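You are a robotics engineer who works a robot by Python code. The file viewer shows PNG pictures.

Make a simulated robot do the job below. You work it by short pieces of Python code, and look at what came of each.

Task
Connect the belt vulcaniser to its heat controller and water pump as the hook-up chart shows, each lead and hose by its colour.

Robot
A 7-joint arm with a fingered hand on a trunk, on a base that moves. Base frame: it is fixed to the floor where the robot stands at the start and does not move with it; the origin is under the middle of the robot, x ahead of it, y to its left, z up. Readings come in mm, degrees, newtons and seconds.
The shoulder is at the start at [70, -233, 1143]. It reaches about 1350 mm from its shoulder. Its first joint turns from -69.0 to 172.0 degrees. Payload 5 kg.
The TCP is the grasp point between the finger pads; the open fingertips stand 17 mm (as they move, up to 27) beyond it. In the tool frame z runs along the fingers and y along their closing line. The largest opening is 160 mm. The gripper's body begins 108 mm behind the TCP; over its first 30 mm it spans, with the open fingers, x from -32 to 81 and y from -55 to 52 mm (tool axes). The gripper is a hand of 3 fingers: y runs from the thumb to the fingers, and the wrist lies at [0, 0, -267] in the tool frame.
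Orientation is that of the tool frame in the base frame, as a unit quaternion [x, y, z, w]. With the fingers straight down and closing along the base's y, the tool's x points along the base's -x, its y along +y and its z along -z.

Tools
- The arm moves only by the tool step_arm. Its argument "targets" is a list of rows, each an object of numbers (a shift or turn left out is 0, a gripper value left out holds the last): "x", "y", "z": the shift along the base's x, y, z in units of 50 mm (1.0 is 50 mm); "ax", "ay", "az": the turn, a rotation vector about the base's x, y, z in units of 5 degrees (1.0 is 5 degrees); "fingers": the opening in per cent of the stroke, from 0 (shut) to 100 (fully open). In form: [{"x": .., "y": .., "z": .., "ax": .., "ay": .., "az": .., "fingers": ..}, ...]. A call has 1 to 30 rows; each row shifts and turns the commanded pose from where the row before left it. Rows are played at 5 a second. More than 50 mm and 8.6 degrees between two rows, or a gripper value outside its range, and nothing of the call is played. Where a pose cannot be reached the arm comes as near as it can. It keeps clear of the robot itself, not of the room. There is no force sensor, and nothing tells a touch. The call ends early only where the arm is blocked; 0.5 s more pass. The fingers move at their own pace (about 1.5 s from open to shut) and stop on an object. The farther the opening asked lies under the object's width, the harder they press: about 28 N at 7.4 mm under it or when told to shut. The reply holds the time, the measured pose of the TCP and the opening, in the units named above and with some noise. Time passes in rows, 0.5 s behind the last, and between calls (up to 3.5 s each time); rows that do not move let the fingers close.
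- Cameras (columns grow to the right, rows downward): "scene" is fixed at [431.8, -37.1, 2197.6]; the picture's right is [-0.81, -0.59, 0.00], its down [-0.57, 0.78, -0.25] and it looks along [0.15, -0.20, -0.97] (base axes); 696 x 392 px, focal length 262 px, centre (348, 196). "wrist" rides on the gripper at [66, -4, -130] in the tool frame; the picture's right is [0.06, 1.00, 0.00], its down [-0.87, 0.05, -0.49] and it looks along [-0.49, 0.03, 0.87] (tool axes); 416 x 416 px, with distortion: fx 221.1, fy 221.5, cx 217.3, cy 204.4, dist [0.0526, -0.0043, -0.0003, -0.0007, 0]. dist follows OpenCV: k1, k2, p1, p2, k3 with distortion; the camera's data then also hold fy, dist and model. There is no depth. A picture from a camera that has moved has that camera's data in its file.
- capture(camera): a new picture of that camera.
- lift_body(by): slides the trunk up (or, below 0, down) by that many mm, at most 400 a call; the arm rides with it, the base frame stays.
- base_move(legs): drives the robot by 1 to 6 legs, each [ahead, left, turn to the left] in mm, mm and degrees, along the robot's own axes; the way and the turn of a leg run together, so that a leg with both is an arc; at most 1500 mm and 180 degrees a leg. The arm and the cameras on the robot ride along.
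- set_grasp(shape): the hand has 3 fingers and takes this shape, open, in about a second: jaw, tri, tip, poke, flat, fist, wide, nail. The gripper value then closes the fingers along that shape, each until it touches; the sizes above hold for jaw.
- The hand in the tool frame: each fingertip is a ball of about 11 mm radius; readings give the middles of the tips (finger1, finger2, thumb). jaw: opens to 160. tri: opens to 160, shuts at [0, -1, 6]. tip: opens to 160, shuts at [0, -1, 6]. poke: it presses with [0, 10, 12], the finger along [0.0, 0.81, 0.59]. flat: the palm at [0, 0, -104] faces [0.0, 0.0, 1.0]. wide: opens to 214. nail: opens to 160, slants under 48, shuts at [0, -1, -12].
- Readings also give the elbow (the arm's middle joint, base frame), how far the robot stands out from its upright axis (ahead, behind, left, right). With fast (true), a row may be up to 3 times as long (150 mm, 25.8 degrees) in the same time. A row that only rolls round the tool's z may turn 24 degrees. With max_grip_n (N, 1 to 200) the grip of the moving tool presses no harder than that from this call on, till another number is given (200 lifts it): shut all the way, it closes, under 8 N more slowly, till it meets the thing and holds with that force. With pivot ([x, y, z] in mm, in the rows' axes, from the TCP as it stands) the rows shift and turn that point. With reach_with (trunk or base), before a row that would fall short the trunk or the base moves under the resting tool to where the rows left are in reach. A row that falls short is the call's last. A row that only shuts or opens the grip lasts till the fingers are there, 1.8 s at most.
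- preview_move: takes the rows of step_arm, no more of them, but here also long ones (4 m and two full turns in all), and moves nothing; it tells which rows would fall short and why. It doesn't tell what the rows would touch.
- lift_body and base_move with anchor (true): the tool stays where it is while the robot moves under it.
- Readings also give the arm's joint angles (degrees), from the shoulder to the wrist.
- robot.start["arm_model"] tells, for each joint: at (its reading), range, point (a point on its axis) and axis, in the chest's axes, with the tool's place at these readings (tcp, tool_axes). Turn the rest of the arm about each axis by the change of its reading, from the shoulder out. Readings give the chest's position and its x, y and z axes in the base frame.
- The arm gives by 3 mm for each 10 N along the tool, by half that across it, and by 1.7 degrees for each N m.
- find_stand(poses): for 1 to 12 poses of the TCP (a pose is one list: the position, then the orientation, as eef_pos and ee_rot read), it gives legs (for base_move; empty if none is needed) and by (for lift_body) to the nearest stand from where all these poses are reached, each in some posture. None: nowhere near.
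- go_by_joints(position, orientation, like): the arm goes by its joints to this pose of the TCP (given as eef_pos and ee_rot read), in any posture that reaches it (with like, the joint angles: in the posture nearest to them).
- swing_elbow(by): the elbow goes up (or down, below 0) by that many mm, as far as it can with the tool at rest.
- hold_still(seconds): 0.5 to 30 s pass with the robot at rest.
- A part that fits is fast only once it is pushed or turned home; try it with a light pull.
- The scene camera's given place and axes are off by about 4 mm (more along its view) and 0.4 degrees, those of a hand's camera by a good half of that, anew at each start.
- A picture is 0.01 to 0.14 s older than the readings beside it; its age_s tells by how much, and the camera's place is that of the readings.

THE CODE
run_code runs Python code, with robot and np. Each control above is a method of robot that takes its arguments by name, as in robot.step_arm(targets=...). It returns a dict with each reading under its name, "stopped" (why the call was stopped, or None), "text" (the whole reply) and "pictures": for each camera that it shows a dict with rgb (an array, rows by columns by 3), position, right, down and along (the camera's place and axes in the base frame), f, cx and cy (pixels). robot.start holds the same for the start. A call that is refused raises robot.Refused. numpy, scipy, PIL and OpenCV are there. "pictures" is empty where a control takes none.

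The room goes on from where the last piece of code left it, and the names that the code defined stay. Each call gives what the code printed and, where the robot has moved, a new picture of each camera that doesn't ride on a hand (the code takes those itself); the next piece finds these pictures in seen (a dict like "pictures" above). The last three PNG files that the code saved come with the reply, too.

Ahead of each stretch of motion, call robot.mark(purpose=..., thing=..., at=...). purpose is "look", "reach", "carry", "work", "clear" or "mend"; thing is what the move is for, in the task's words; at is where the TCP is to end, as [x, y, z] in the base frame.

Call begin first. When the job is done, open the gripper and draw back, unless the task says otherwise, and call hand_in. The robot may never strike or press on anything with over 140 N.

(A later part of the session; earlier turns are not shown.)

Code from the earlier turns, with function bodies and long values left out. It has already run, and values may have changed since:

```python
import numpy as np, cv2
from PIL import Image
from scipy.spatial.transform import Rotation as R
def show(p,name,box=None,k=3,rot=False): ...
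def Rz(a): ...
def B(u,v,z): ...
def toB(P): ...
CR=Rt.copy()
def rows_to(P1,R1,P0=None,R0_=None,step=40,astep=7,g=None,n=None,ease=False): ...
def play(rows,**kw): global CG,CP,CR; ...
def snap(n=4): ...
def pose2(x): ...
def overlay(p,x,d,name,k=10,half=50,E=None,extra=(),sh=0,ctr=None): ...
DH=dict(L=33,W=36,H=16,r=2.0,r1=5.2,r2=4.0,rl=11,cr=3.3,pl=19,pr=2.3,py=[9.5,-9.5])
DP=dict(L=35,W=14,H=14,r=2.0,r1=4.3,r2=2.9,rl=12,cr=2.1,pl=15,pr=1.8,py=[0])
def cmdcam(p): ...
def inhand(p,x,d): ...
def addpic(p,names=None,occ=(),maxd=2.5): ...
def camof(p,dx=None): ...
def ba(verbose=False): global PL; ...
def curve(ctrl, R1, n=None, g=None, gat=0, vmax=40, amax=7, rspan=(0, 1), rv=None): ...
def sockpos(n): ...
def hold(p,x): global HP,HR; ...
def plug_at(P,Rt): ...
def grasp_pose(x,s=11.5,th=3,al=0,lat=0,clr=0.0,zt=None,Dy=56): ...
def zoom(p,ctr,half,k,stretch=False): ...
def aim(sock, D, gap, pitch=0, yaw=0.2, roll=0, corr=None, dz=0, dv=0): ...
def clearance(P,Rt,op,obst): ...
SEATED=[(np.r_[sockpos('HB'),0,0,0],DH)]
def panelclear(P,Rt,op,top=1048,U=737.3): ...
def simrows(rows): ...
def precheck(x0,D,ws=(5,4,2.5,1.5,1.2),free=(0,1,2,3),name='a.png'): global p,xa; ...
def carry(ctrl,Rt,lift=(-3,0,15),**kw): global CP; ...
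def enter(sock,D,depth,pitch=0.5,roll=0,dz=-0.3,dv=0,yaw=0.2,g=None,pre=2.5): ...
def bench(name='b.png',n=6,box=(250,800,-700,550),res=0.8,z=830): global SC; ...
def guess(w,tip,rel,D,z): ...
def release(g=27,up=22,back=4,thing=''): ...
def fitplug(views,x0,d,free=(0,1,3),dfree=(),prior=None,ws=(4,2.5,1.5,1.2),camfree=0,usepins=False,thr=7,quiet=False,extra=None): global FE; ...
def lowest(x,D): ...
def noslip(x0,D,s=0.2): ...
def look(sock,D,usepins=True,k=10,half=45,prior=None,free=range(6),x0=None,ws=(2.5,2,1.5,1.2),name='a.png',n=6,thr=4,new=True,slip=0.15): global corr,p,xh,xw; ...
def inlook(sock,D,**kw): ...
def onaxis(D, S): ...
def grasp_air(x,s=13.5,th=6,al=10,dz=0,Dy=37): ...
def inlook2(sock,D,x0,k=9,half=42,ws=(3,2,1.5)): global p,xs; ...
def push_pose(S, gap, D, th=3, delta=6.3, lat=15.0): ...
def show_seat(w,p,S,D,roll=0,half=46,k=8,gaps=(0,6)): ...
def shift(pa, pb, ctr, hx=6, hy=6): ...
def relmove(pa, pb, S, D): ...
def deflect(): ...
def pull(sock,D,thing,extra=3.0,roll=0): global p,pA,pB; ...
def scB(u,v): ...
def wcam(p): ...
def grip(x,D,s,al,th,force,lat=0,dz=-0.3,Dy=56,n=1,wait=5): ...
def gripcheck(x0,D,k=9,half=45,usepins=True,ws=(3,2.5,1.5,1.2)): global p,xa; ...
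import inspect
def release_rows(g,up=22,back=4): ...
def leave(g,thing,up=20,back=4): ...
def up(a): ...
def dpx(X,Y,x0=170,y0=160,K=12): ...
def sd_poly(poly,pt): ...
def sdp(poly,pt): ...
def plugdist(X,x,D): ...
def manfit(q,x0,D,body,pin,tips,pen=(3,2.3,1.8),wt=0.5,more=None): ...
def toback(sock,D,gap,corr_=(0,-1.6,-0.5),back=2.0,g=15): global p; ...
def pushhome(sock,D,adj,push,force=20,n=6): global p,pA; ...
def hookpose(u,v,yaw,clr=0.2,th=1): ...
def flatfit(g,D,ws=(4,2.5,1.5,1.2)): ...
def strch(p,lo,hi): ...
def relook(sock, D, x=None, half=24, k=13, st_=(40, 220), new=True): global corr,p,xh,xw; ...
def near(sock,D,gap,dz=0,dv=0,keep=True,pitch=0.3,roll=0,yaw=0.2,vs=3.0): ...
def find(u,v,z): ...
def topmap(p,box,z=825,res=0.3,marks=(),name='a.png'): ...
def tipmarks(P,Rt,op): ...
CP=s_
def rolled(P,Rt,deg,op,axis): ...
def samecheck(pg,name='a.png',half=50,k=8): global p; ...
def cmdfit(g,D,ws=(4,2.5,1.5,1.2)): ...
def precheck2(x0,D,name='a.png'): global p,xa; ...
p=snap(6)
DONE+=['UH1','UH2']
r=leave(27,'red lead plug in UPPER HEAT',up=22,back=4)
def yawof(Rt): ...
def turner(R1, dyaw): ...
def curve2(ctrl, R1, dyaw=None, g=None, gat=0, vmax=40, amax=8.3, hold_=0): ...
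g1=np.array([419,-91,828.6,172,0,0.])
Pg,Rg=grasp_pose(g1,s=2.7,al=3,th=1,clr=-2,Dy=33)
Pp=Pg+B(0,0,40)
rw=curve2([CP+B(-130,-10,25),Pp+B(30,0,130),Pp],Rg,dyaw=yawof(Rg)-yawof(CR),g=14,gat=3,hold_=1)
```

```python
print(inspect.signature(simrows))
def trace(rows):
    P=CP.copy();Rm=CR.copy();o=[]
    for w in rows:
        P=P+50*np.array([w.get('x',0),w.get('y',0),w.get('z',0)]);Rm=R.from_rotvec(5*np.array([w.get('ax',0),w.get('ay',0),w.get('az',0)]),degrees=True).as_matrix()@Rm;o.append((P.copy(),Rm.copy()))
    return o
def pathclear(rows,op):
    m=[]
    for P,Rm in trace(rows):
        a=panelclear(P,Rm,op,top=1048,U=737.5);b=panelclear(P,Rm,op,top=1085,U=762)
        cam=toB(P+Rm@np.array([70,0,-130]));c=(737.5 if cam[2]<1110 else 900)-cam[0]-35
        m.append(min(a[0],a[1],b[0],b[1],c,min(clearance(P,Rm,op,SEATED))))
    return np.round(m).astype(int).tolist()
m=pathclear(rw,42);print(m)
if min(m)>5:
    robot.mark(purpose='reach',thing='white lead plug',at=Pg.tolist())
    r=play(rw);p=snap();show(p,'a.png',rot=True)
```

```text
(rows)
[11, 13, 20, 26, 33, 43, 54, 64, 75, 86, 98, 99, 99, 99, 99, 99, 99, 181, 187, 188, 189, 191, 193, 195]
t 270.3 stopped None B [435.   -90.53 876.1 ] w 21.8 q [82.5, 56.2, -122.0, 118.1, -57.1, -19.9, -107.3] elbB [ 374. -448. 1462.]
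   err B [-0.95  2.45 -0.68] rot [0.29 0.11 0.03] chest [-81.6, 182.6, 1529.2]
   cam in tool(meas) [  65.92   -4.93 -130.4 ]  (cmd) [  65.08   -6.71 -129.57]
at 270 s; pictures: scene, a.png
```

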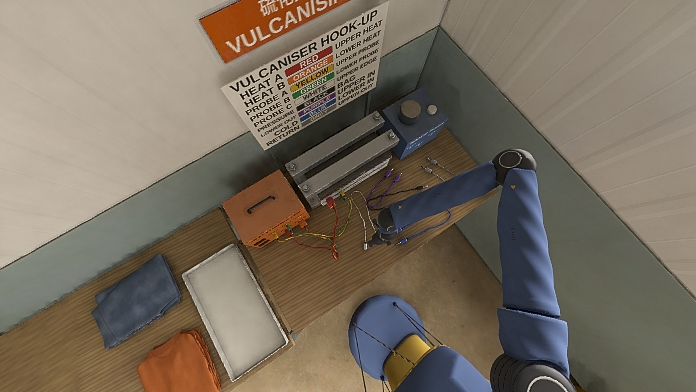

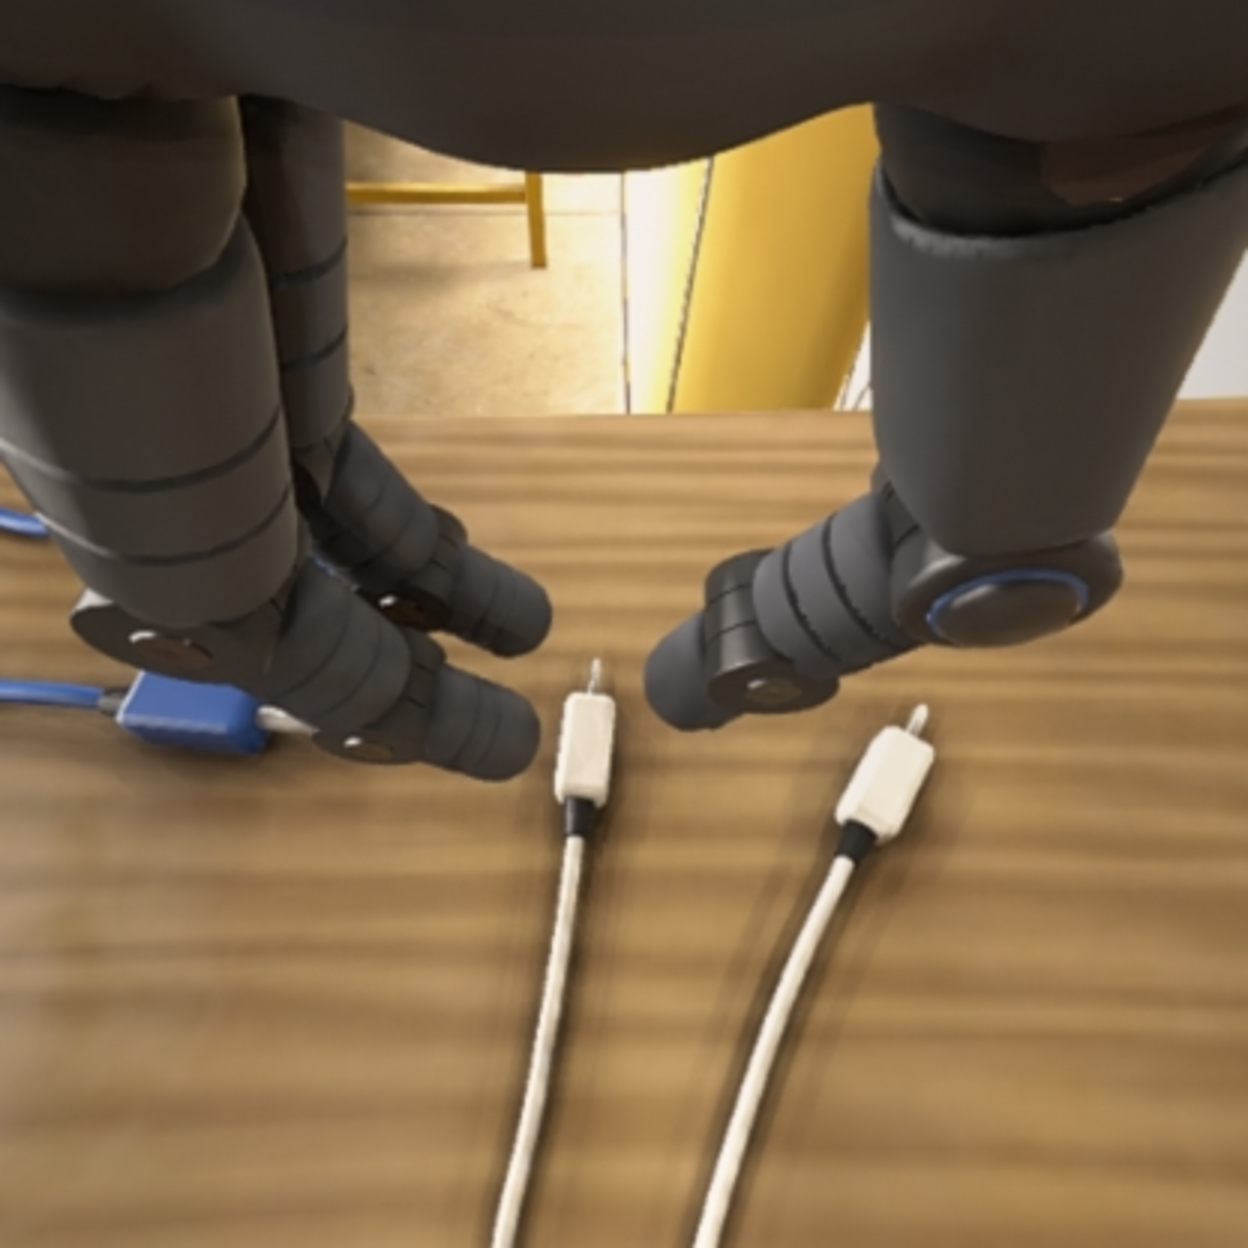

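```python
w=wcam(p);gB=guess(w,(597,659),(577,835),DP,828.6);gA=guess(w,(925,706),(848,858),DP,828.6)
xA,d=fitplug([w],gA,DP,free=(0,1,3),ws=(4,2.5,1.5,1.2),usepins=True)
xa=cmdfit(gB,DP)
Pg,Rg=grasp_pose(xa,s=2.7,al=3,th=1,clr=-2.0,Dy=33)
r=play(curve([Pg+B(0,0,20),Pg],Rg,vmax=16,rspan=(0,.6)))
precheck2(xa,DP)
```

```text
len 52.5
   len 52.3
fit [436.06  -2.52 828.6  142.85   0.     0.  ] {} rms 0.18 n 173 sd [0.1  0.09 0.22]
fit [423.25 -93.14 829.33 172.24   0.     0.  ] {} rms 0.21 n 161 sd [0.12 0.09 0.29]
t 271.6 stopped None B [438.78 -93.16 839.6 ] w 21.9 q [79.1, 55.0, -122.1, 114.5, -53.9, -20.8, -110.1] elbB [ 380. -439. 1443.]
   err B [-1.42  1.9   2.82] rot [ 0.4   0.13 -0.1 ] chest [-81.9, 182.9, 1529.2]
   cam in tool(meas) [  65.9    -3.69 -127.83]  (cmd) [  64.64   -4.49 -130.47]
fit [423.8  -93.07 827.14 172.39   0.     0.  ] {} rms 0.2 n 177 sd [0.1  0.07 0.24]
   tips in plug frame [[-32.9, 19.1, 4.2], [-2.6, 21.3, 4.0], [-15.3, -23.1, 4.5]]
at 272 s; pictures: scene, a.png
```

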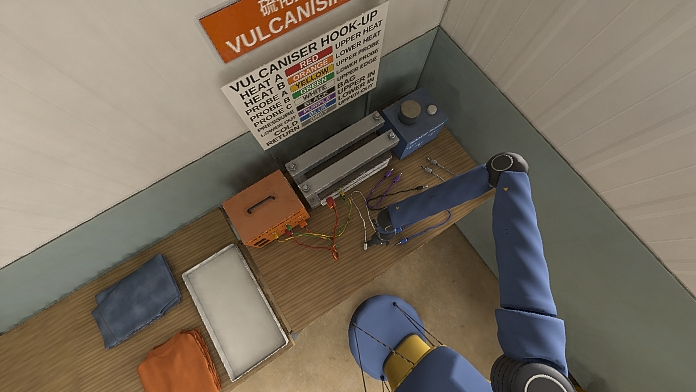

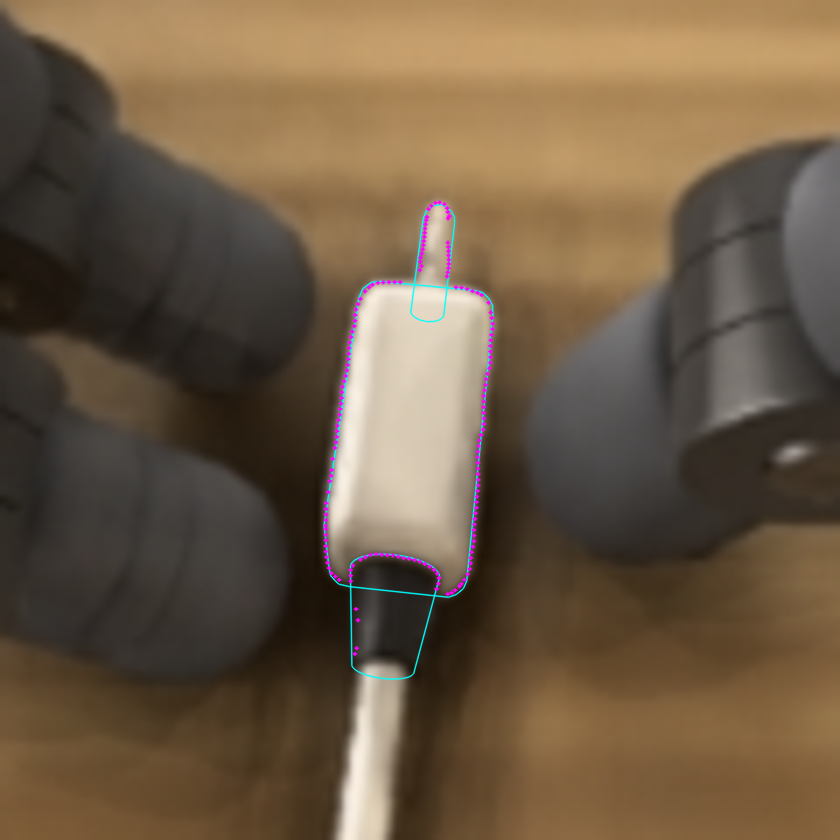

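```python
grip(xa,DP,s=2.9,al=3,th=1,force=9,dz=-0.8,Dy=33,wait=4,lat=0.0)
gripcheck(xa,DP);pg=p
```

```text
adjust [ 0.76  0.1  -0.8 ] 0.2
t 273.0 stopped None B [439.94 -93.68 838.  ] w 10.9 q [79.0, 55.0, -122.1, 114.6, -53.8, -21.4, -110.6] elbB [ 380. -439. 1443.]
   err B [-1.02  1.28  2.02] rot [ 0.24 -0.36  0.11] chest [-81.9, 183.0, 1529.1]
[[15.8, 14.6, 5.9], [-14.9, 15.0, 6.0], [0.1, -16.1, 3.9]]
   cam in tool(meas) [  64.75   -4.72 -130.13]  (cmd) [  62.82   -5.43 -132.53]
fit [423.5  -92.25 827.26 169.86   1.27  -3.96] {} rms 0.2 n 108 sd [0.2  0.09 0.39 0.29 0.72 1.03]
   tips in plug frame [[-34.6, 12.3, 4.2], [-4.1, 15.7, 4.2], [-16.0, -16.8, 4.0]]
at 273 s; pictures: scene, a.png
```

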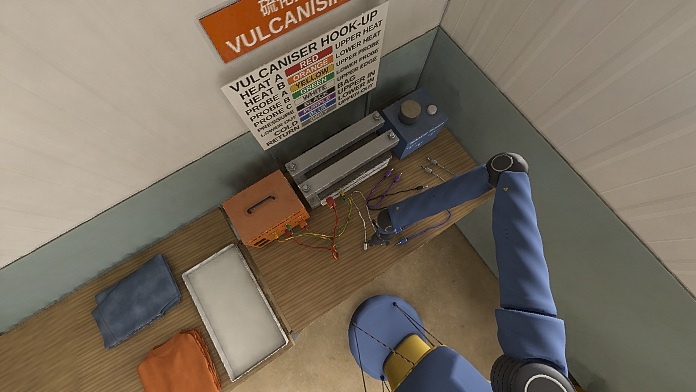

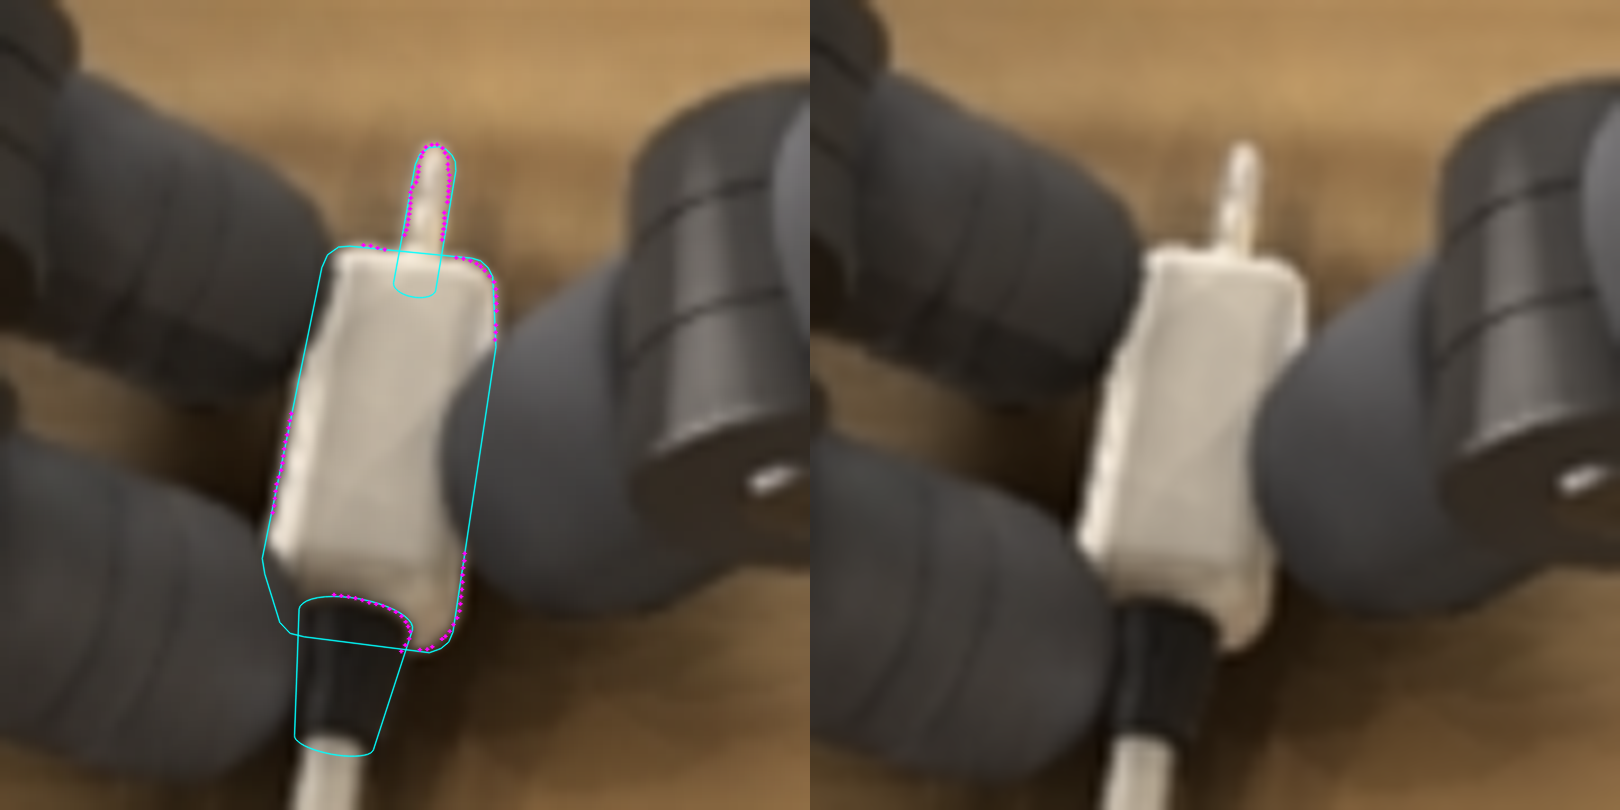

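```python
Pt,Rt=aim('EDGE',DP,7,pitch=0.0,dz=0.0,dv=-1.6)
def carry2(ctrl,Rt,lift=(0,0,14),**kw):
    global CP
    up=CP+B(*lift);rw=rows_to(up,CR,n=3);s_=CP.copy();CP=up
    try: rw2=curve2(ctrl,Rt,**kw)
    finally: CP=s_
    return rw+rw2
rw=carry2([CP+B(-15,15,150),B(470,-50,1000),Pt+B(-130,0,8),Pt],Rt,dyaw=yawof(Rt)-yawof(CR),vmax=30,hold_=1)
print(len(rw),pathclear(rw,10),clearance(Pt+B(14,0,0),Rt,24,SEATED))
robot.mark(purpose='carry',thing='white lead plug to UPPER EDGE',at=Pt.tolist())
def gocheck(rw,k,wmin=3):
    r=play(rw[:k]);ft=np.array(r['fingertips']);print(ft.tolist())
    if ft[1,1]-ft[2,1]<22: print('LOST');return False
    r=play(rw[k:]);print(r['fingertips']);return True
ok=gocheck(rw,9)
samecheck(pg,'d.png');show(p,'c.png',rot=True,k=2)
```

```text
27 [190, 190, 190, 190, 192, 195, 198, 203, 204, 197, 99, 99, 99, 99, 99, 99, 99, 94, 80, 67, 56, 46, 38, 29, 23, 19, 12] [258.6, 97.6, 56.6, 334.3, 377.0, 14.0, 306.6, 66.5]
t 275.3 stopped None B [439.62 -83.   922.2 ] w 9.2 q [83.8, 57.1, -117.2, 120.9, -63.7, -18.0, -67.7] elbB [ 370. -451. 1476.]
   err B [-1.09  1.29  0.51] rot [ 0.11  0.24 -0.02] chest [-81.7, 182.8, 1528.8]
[[15.8, 14.6, 5.9], [-14.9, 15.0, 6.0], [-0.1, -15.7, 5.1]]
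t 279.4 stopped None B [ 700.24 -113.22  961.  ] w 10.2 q [81.3, 51.8, -101.9, 88.5, -68.5, -2.4, 41.2] elbB [ 405. -410. 1472.]
   err B [0.11 0.73 0.09] rot [-0.08  0.05 -0.  ] chest [-81.6, 181.6, 1530.7]
[[15.8, 14.6, 5.9], [-14.9, 15.0, 6.0], [-0.1, -15.7, 5.1]]
   cam in tool(meas) [  65.41   -3.4  -130.51]  (cmd) [  65.11   -2.51 -130.61]
at 279 s; pictures: scene, d.png, c.png
```

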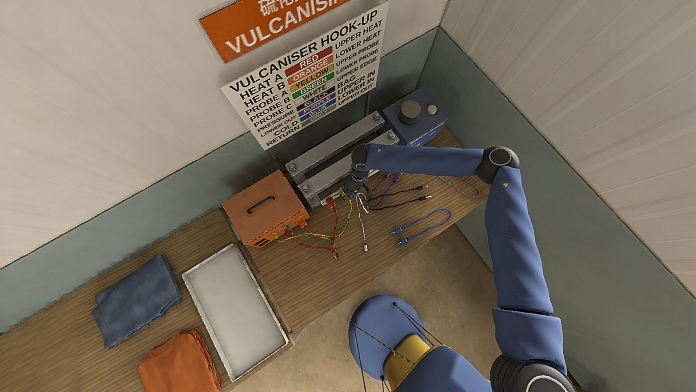

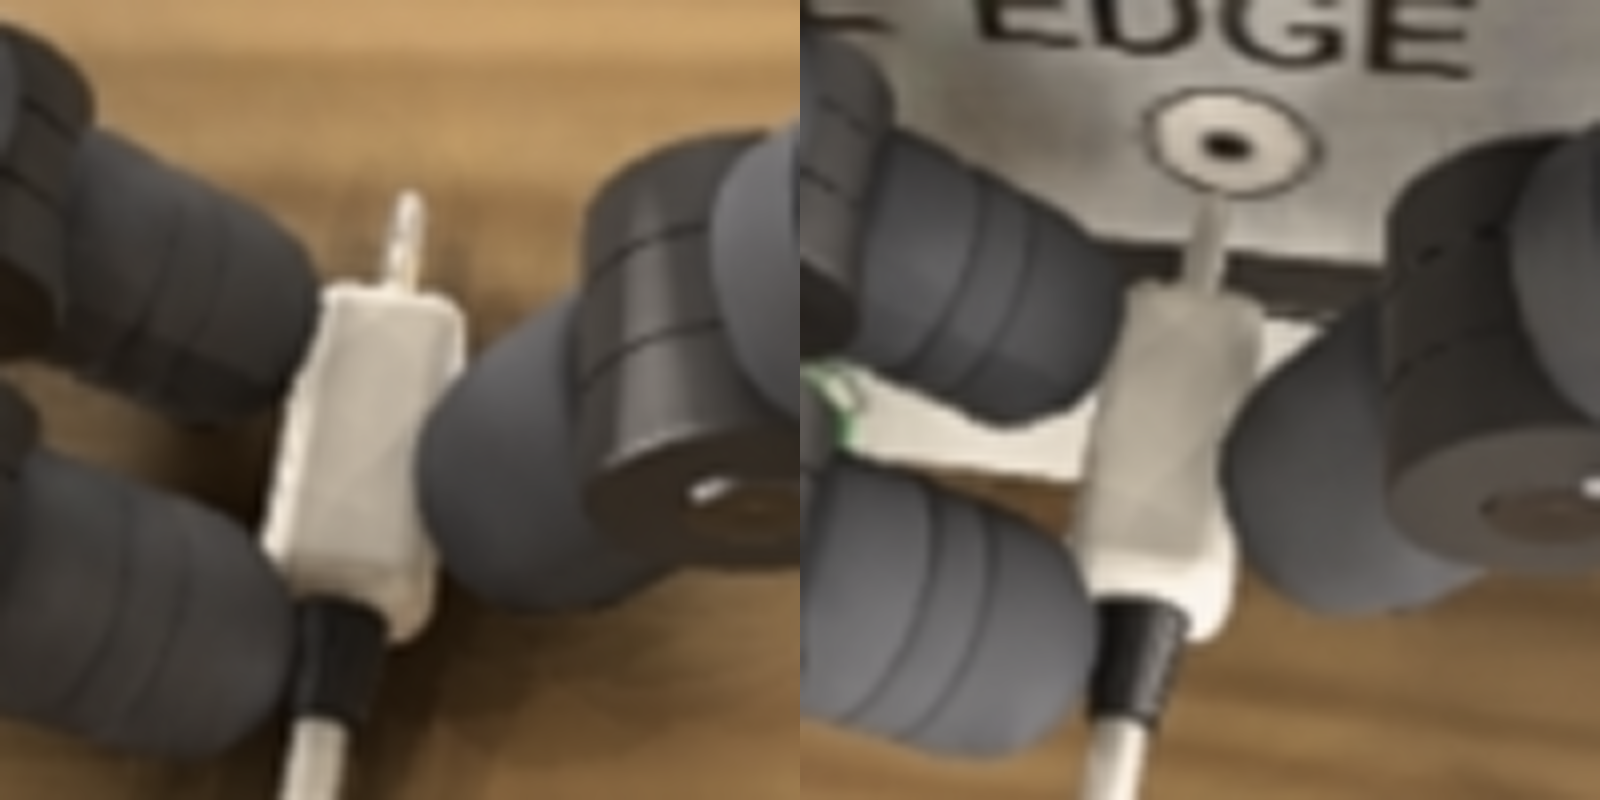

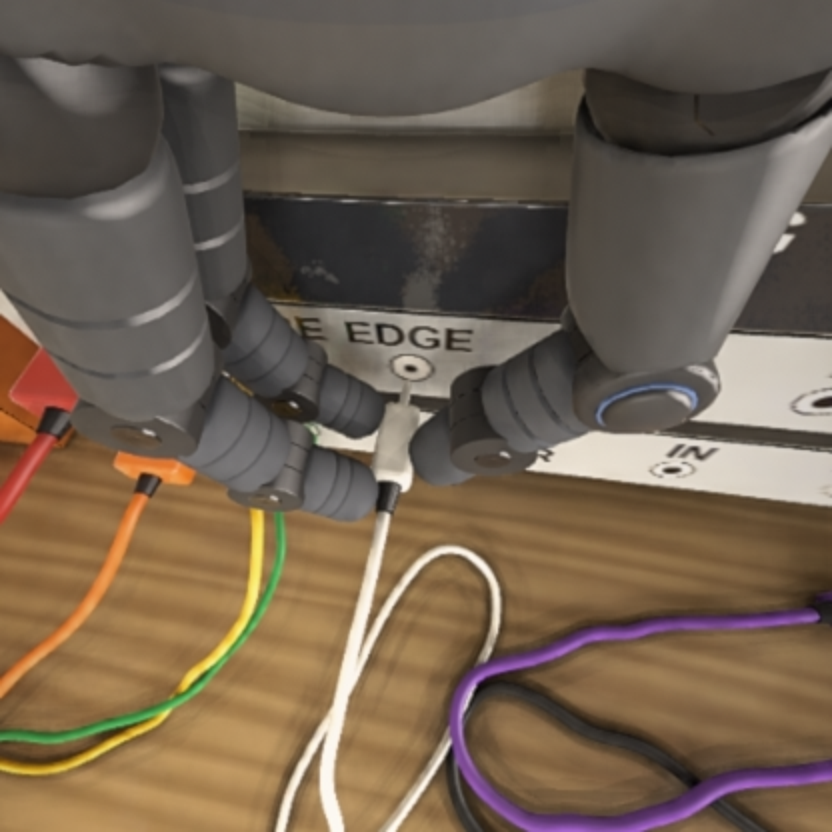

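```python
xp=plug_at(p['cp'],p['cr']);relook('EDGE',DP,xp+[0,-0.3,-0.1,0,0,0],new=False)
robot.mark(purpose='work',thing='white lead plug into UPPER EDGE',at=(CP+B(15,0,0)).tolist())
near('EDGE',DP,1.0,dz=0.3)
relook('EDGE',DP)
```

```text
plane [737.9   -4.54] chi 0.34
   holes ['LIN', 'EDGE'] corr [0.7  1.57 0.36] tip-sock [-6.51 -0.11  0.48] [ 0.19 -0.07 -0.01]
   move [ 5.51  0.11 -0.2 ]
t 280.2 stopped None B [ 704.15 -111.95  960.9 ] w 10.0 q [81.3, 51.5, -101.8, 87.8, -68.5, -2.2, 40.8] elbB [ 408. -406. 1464.]
   err B [-1.5   1.9   0.19] rot [-0.08  0.04  0.11] chest [-81.8, 181.4, 1530.7]
[[15.8, 14.6, 5.9], [-14.9, 15.0, 6.0], [-0.1, -15.7, 5.1]]
   cam in tool(meas) [  66.91   -4.69 -130.8 ]  (cmd) [  68.07   -2.6  -130.93]
plane [737.9   -4.47] chi 0.34
   holes ['LIN'] corr [-1.31  1.79  0.45] tip-sock [-3.    0.29  0.39] [ 0.36 -0.01 -0.02]
at 280 s; pictures: scene, a.png
```

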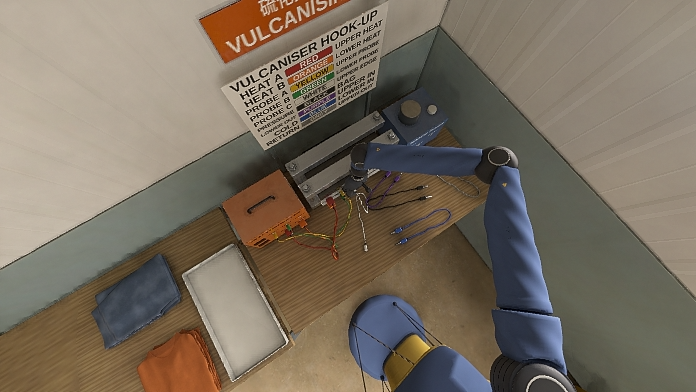

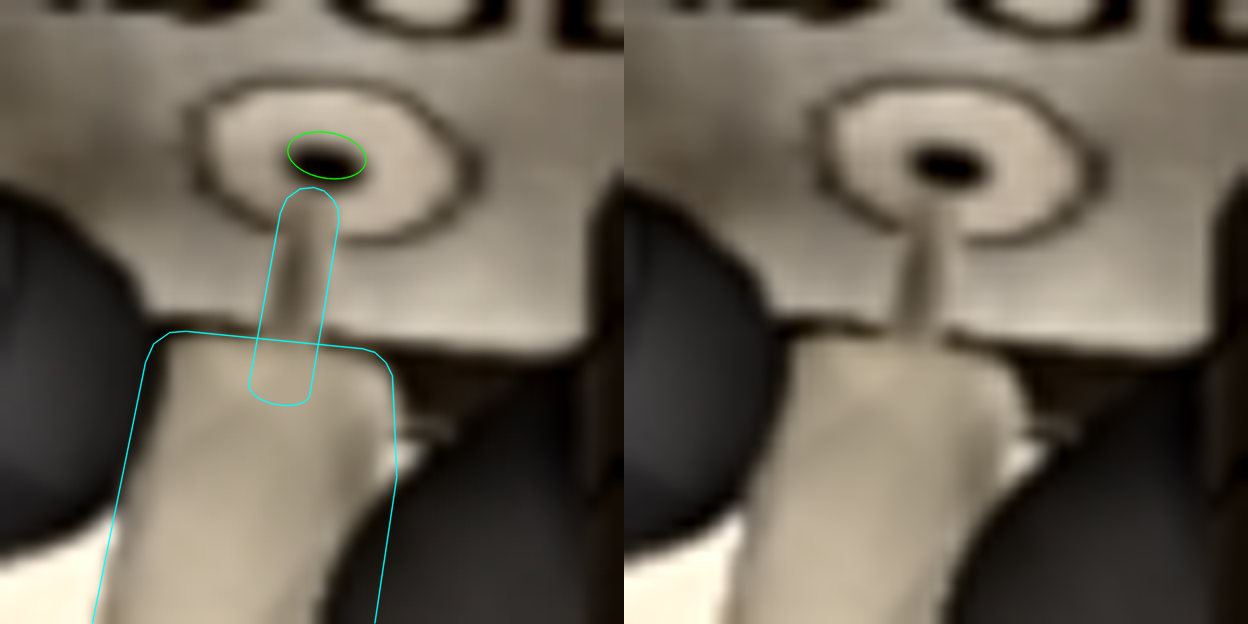

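```python
r=play(rows_to(CP+B(4.8,-0.2,-0.2),CR,n=3))
relook('EDGE',DP)
```

```text
t 281.3 stopped None B [ 708.75 -112.23  961.4 ] w 9.4 q [81.3, 50.9, -101.8, 86.7, -68.7, -1.7, 40.4] elbB [ 408. -406. 1466.]
   err B [-1.7   1.81  0.89] rot [-0.13  0.27  0.12] chest [-82.7, 181.7, 1531.1]
   cam in tool(meas) [  67.87   -3.86 -130.37]  (cmd) [  68.73   -1.72 -131.47]
plane [737.93  -4.64] chi 0.35
   holes ['LIN'] corr [-2.42  2.19  0.68] tip-sock [0.65 0.53 0.38] [ 0.3  -0.29 -0.02]
at 281 s; pictures: scene, a.png
```

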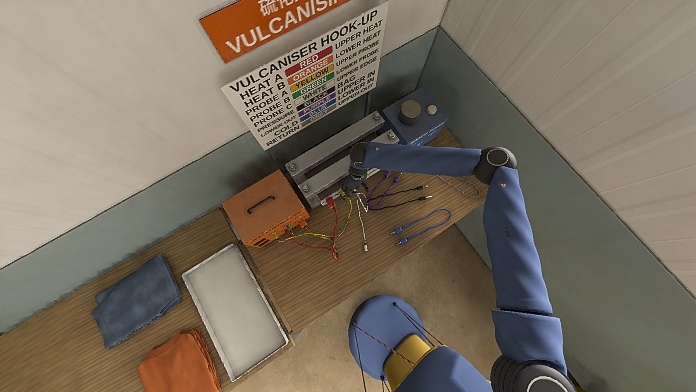

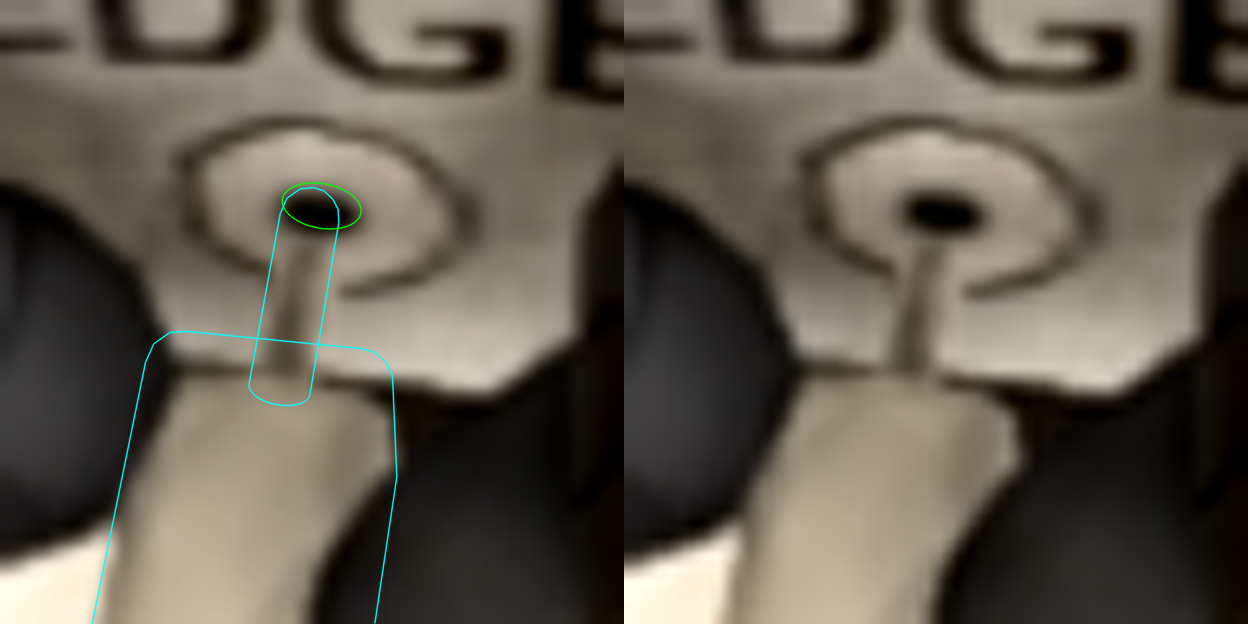

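```python
q=cmdcam(p);xp=plug_at(p['cp'],p['cr'])
Image.fromarray(np.hstack([zoom(pg,(214,200),50,8),zoom(p,(214,200),50,8)])).save('d.png')
res=[]
for pit in (0,-4,-8):
    x0=xp+np.array([-2,0,pit*0.25,0,pit,0])
    x,d=fitplug([q],x0,DP,free=range(6),ws=(3,2.5,1.5,1.2),thr=4,quiet=True,usepins=False,extra=lambda x:np.array([((pose2(x)[0]+pose2(x)[1]@[-22,0,0])[2]-(pose2(xp)[0]+pose2(xp)[1]@[-22,0,0])[2])/0.4]))
    res.append((sum(e[2].sum() for e in FE[0][0]),x,FE[0][0]));print(round(res[-1][0],1),x-xp)
res.sort(key=lambda a:-a[0]);xh=res[0][1];inhand(p,xh,DP)
overlay(strch(q,30,230),xh,DP,'a.png',9,48,res[0][2])
```

```text
52.1 [-1.74 -0.28  0.62 -0.61  1.67  0.83]
52.1 [-1.74 -0.28  0.62 -0.6   1.67  0.84]
52.1 [-1.74 -0.28  0.62 -0.6   1.67  0.84]
   tips in plug frame [[-32.8, 13.3, 3.6], [-2.4, 16.3, 3.5], [-14.1, -14.6, 2.8]]
at 281 s; pictures: d.png, a.png
```

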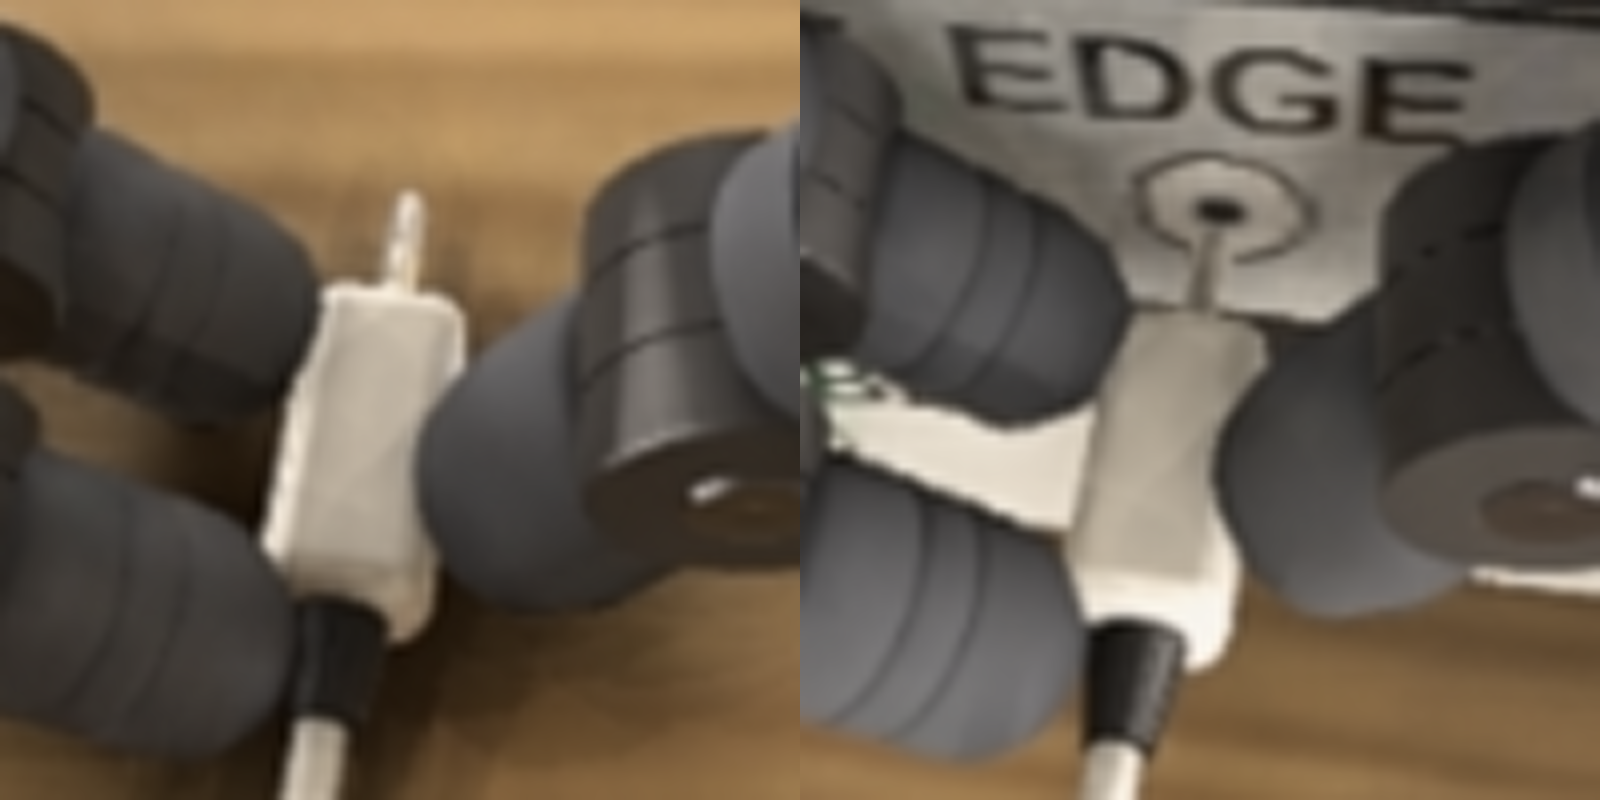

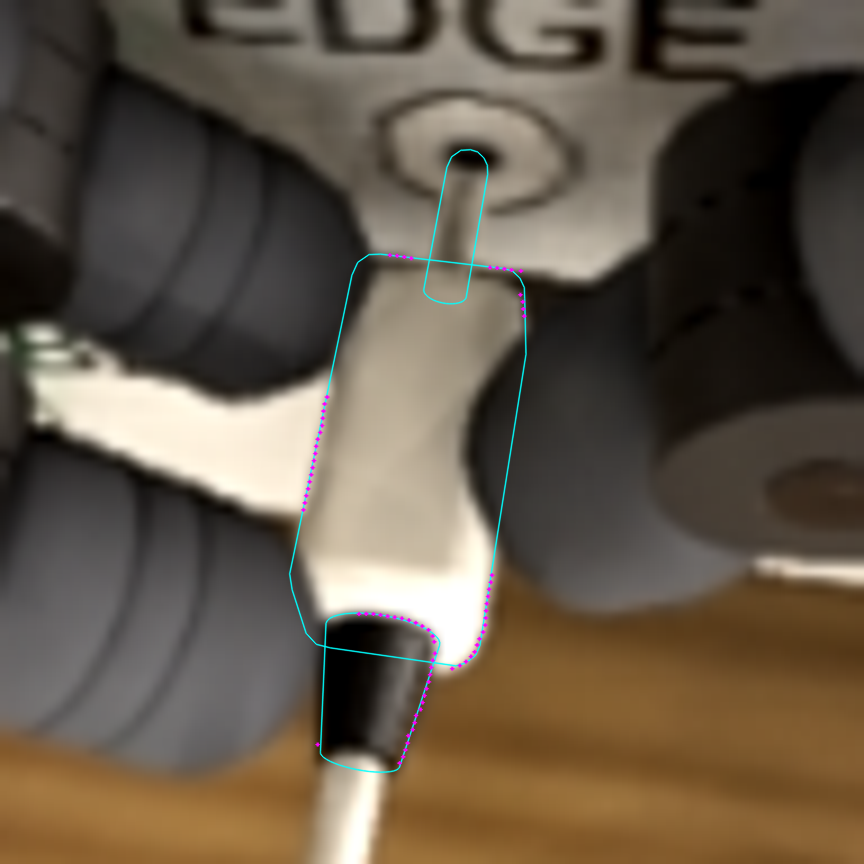

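```python
robot.mark(purpose='mend',thing='white lead plug into UPPER EDGE',at=(CP+B(8,0,4)).tolist())
r=play(rows_to(CP+B(-2.8,0,0.3),CR,n=1)+rows_to(CP+B(0,-0.2,3.4),CR,n=2)+rows_to(CP+B(2.6,0,0),CR,n=2))
hold(p,xp+[-2.1,-0.3,-1.2,0,-2.5,0])
relook('EDGE',DP)
```

```text
t 282.6 stopped None B [ 710.24 -111.67  964.6 ] w 10.3 q [81.5, 51.2, -101.5, 87.0, -69.0, -1.9, 40.5] elbB [ 410. -407. 1470.]
   err B [-0.01  2.58  0.39] rot [-0.08  0.05 -0.12] chest [-81.1, 181.5, 1531.7]
   cam in tool(meas) [  67.2    -5.76 -129.36]  (cmd) [  66.84   -2.87 -129.64]
plane [737.88  -4.37] chi 0.35
   holes ['LIN'] corr [0.45 1.75 0.08] tip-sock [ 1.28 -0.44  1.74] [ 0.19 -2.48 -0.09]
at 283 s; pictures: scene, a.png
```

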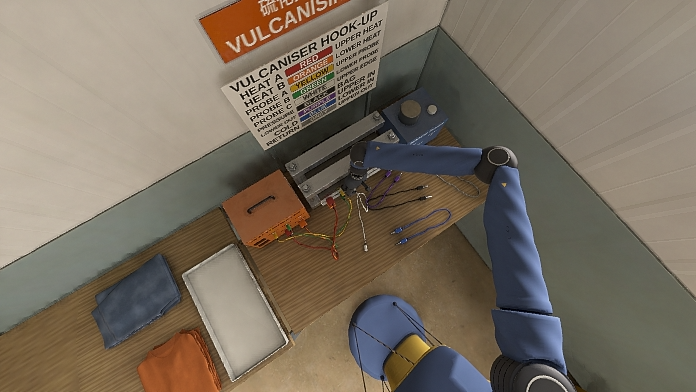

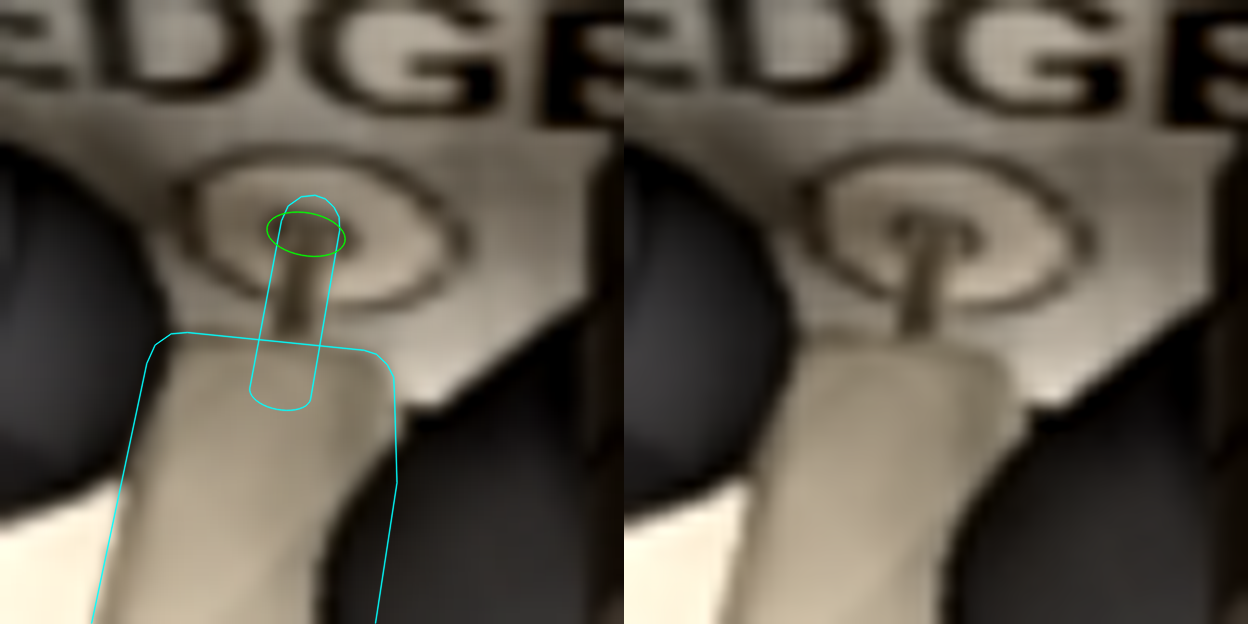

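```python
robot.mark(purpose='work',thing='white lead plug into UPPER EDGE',at=(CP+B(7,0,0)).tolist())
r=play(rows_to(CP+B(8,0,-0.7),CR,n=4));print(r['fingertips'])
inlook2('EDGE',DP,[*(sockpos('EDGE')+[-7,0,0]),0.2,0.3,1]);print(deflect())
```

```text
t 283.7 stopped None B [ 714.75 -112.84  963.5 ] w 9.5 q [81.4, 50.7, -101.5, 85.8, -69.0, -1.5, 39.9] elbB [ 413. -402. 1462.]
   err B [-3.5   1.4  -0.01] rot [-0.1   0.16  0.  ] chest [-82.1, 182.7, 1530.9]
[[15.6, 15.2, 6.8], [-14.9, 15.0, 6.0], [-0.7, -16.2, 5.3]]
   cam in tool(meas) [  65.14   -3.13 -129.75]  (cmd) [  68.1    -1.19 -129.83]
fit [ 732.1  -111.52  951.57   -0.04    0.03    0.14] {} rms 0.15 n 82 sd [0.4  0.19 0.34 0.53 1.57 1.57]
   holes [] face-sock [-6.27 -0.01 -0.03]
   tips [[-34.4, 12.6, 6.2], [-4.1, 15.5, 7.0], [-15.1, -17.0, 5.5]]
-2.311995990886058
at 284 s; pictures: scene, a.png
```

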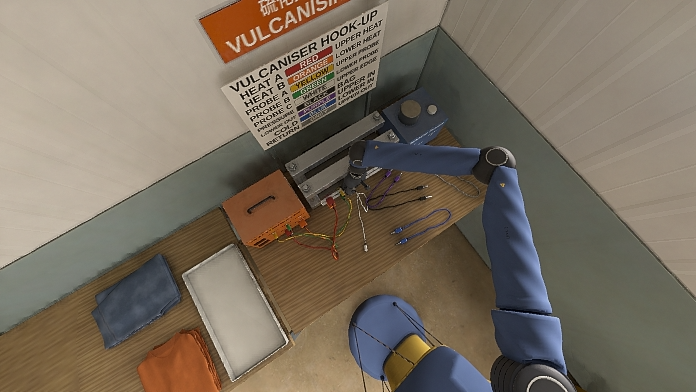

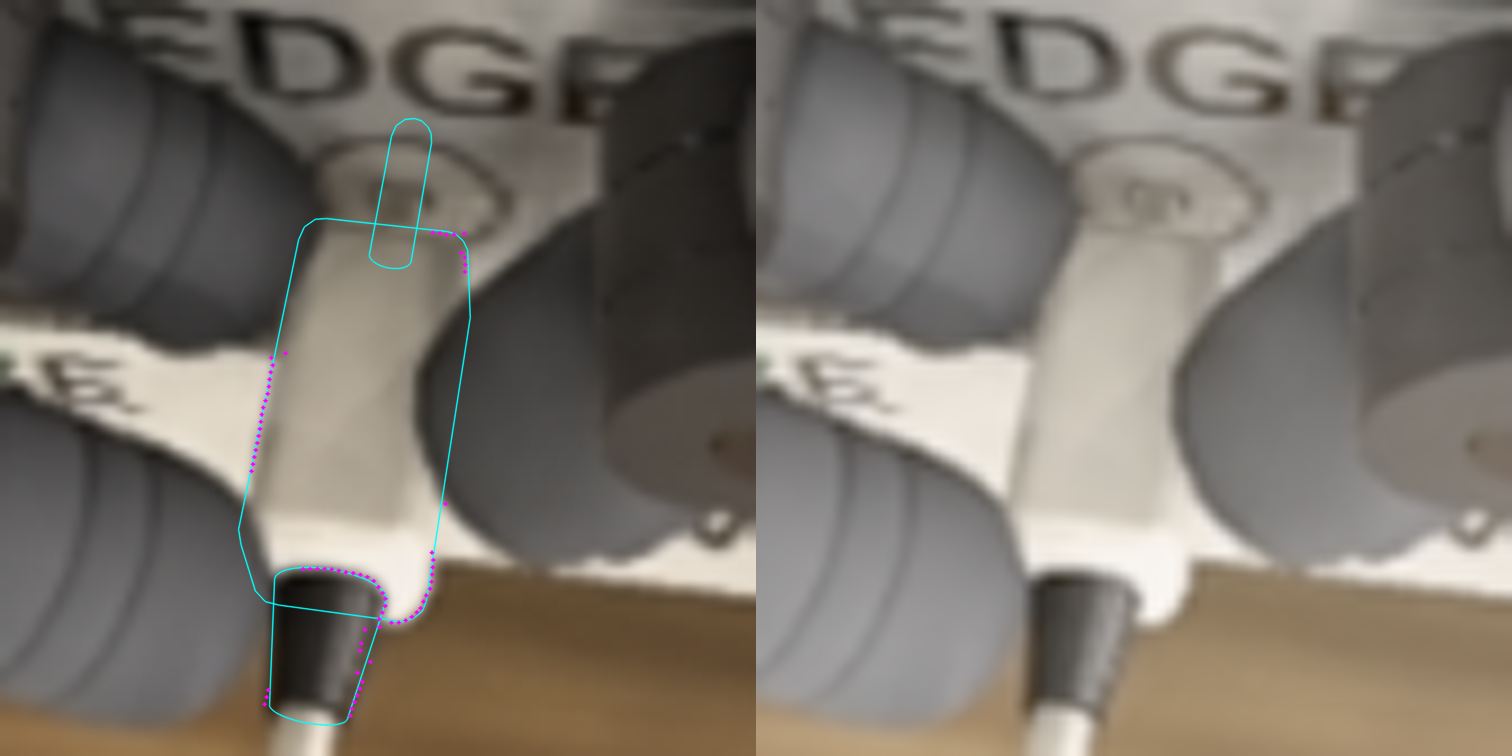

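```python
S=sockpos('EDGE');Pq,Rq=push_pose(S,7,DP);print(clearance(Pq,Rq,24,SEATED))
robot.mark(purpose='work',thing='white lead plug home in UPPER EDGE',at=(Pq+B(8,0,0)).tolist())
toback('EDGE',DP,7,corr_=(1.8,-2.6,-1.2))
```

```text
[256.1, 94.2, 53.5, 331.1, 375.4, 18.1, 305.0, 66.8]
t 285.9 stopped None B [ 687.35 -115.33  955.  ] w 23.4 q [84.0, 52.0, -106.6, 93.2, -67.0, -7.6, 22.0] elbB [ 407. -413. 1478.]
   err B [-1.16  2.77 -0.48] rot [-0.1  -0.07  0.03] chest [-81.1, 181.7, 1526.2]
   cam in tool(meas) [  66.79   -4.83 -128.93]  (cmd) [  66.52   -1.6  -128.51]
plane [737.86  -4.24] chi 0.35
fit [ 730.05 -111.99  951.3     2.18    1.67    3.79] {} rms 0.12 n 128 sd [0.69 0.18 0.38 0.51 1.61 1.49]
   holes ['LIN'] face-sock [-8.28 -0.52 -0.32]
   tips [[-66.5, 12.1, -1.7], [-38.6, 25.1, -1.4], [-32.0, -23.7, 1.3]]
at 287 s; pictures: scene, a.png
```

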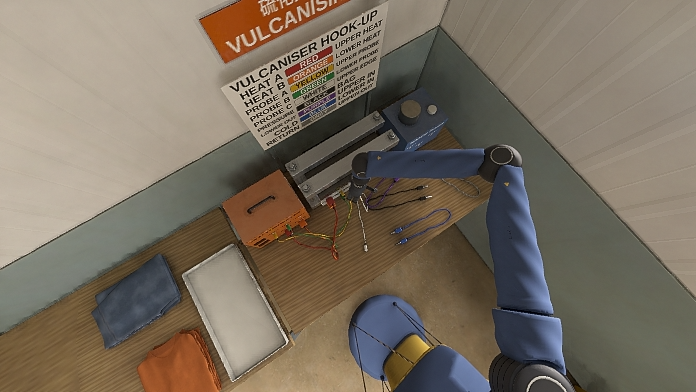

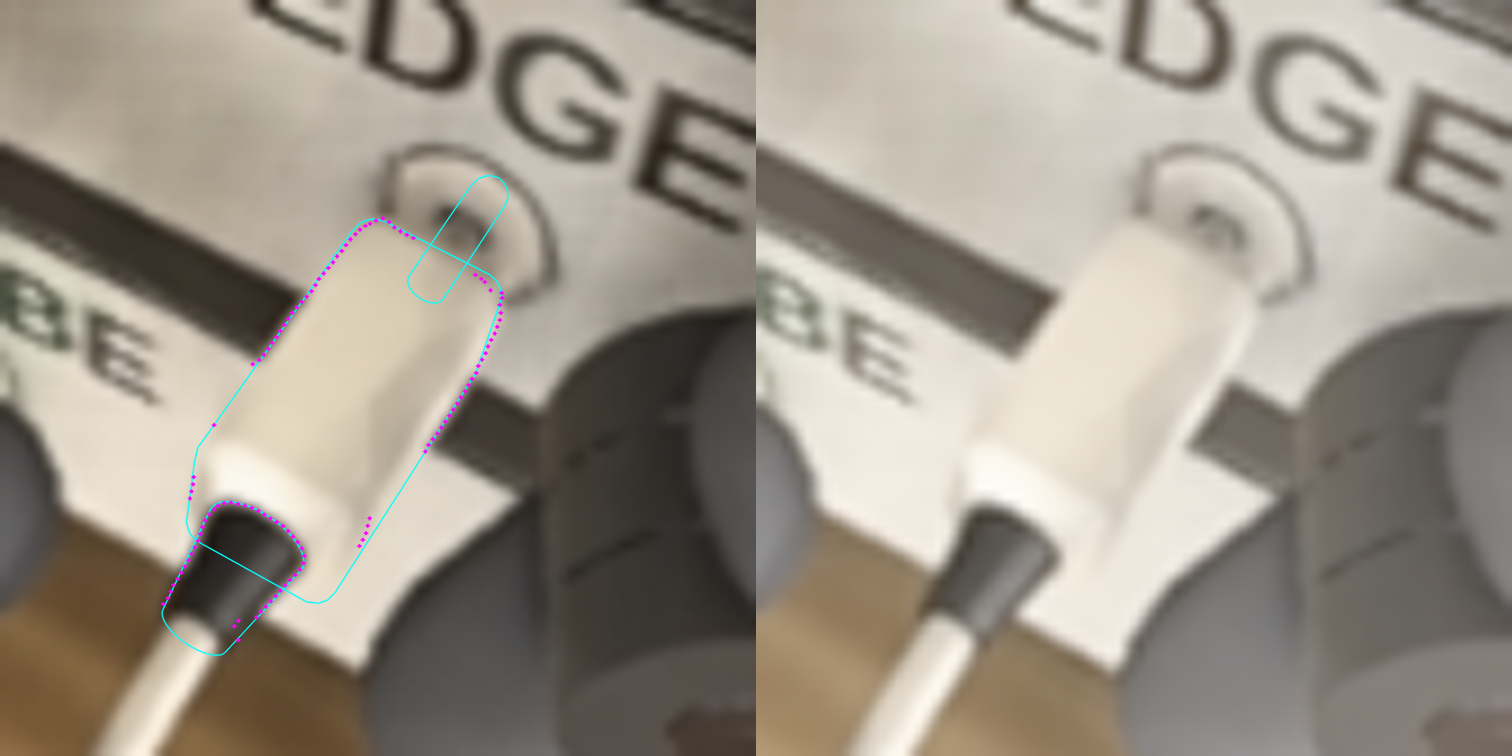

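```python
pushhome('EDGE',DP,(-0.8,-0.9,0.4),17.8,n=7)
```

```text
t 292.3 stopped None B [ 688.03 -117.11  955.5 ] w 0.1 q [84.1, 52.1, -106.5, 93.2, -67.1, -7.4, 22.0] elbB [ 405. -415. 1479.]
   err B [ 0.32  1.89 -0.38] rot [-0.04  0.08  0.14] chest [-81.2, 181.7, 1526.2]
[[15.2, 5.7, 6.4], [-15.5, 11.1, 5.3], [0.3, -10.0, 3.7]]
t 294.3 stopped None B [ 696.8  -117.95  954.8 ] w 0.1 q [83.8, 51.0, -106.4, 90.7, -67.3, -6.2, 20.5] elbB [ 410. -406. 1476.]
   err B [-8.71  1.05 -1.08] rot [0.17 0.69 0.49] chest [-85.0, 183.2, 1526.5]
[[14.6, 7.7, 6.6], [-14.3, 13.8, 7.4], [-0.5, -8.3, 4.0]]
   cam in tool(meas) [  65.94   -1.42 -131.11]  (cmd) [  71.9     2.05 -131.05]
plane [737.82  -3.92] chi 0.35
   deflect -7.046017791714791 ['LIN', 'BAG']
   panel moved 9.96 plug moved -1.24 plug toward panel -11.2
at 294 s; pictures: scene, a.png
```

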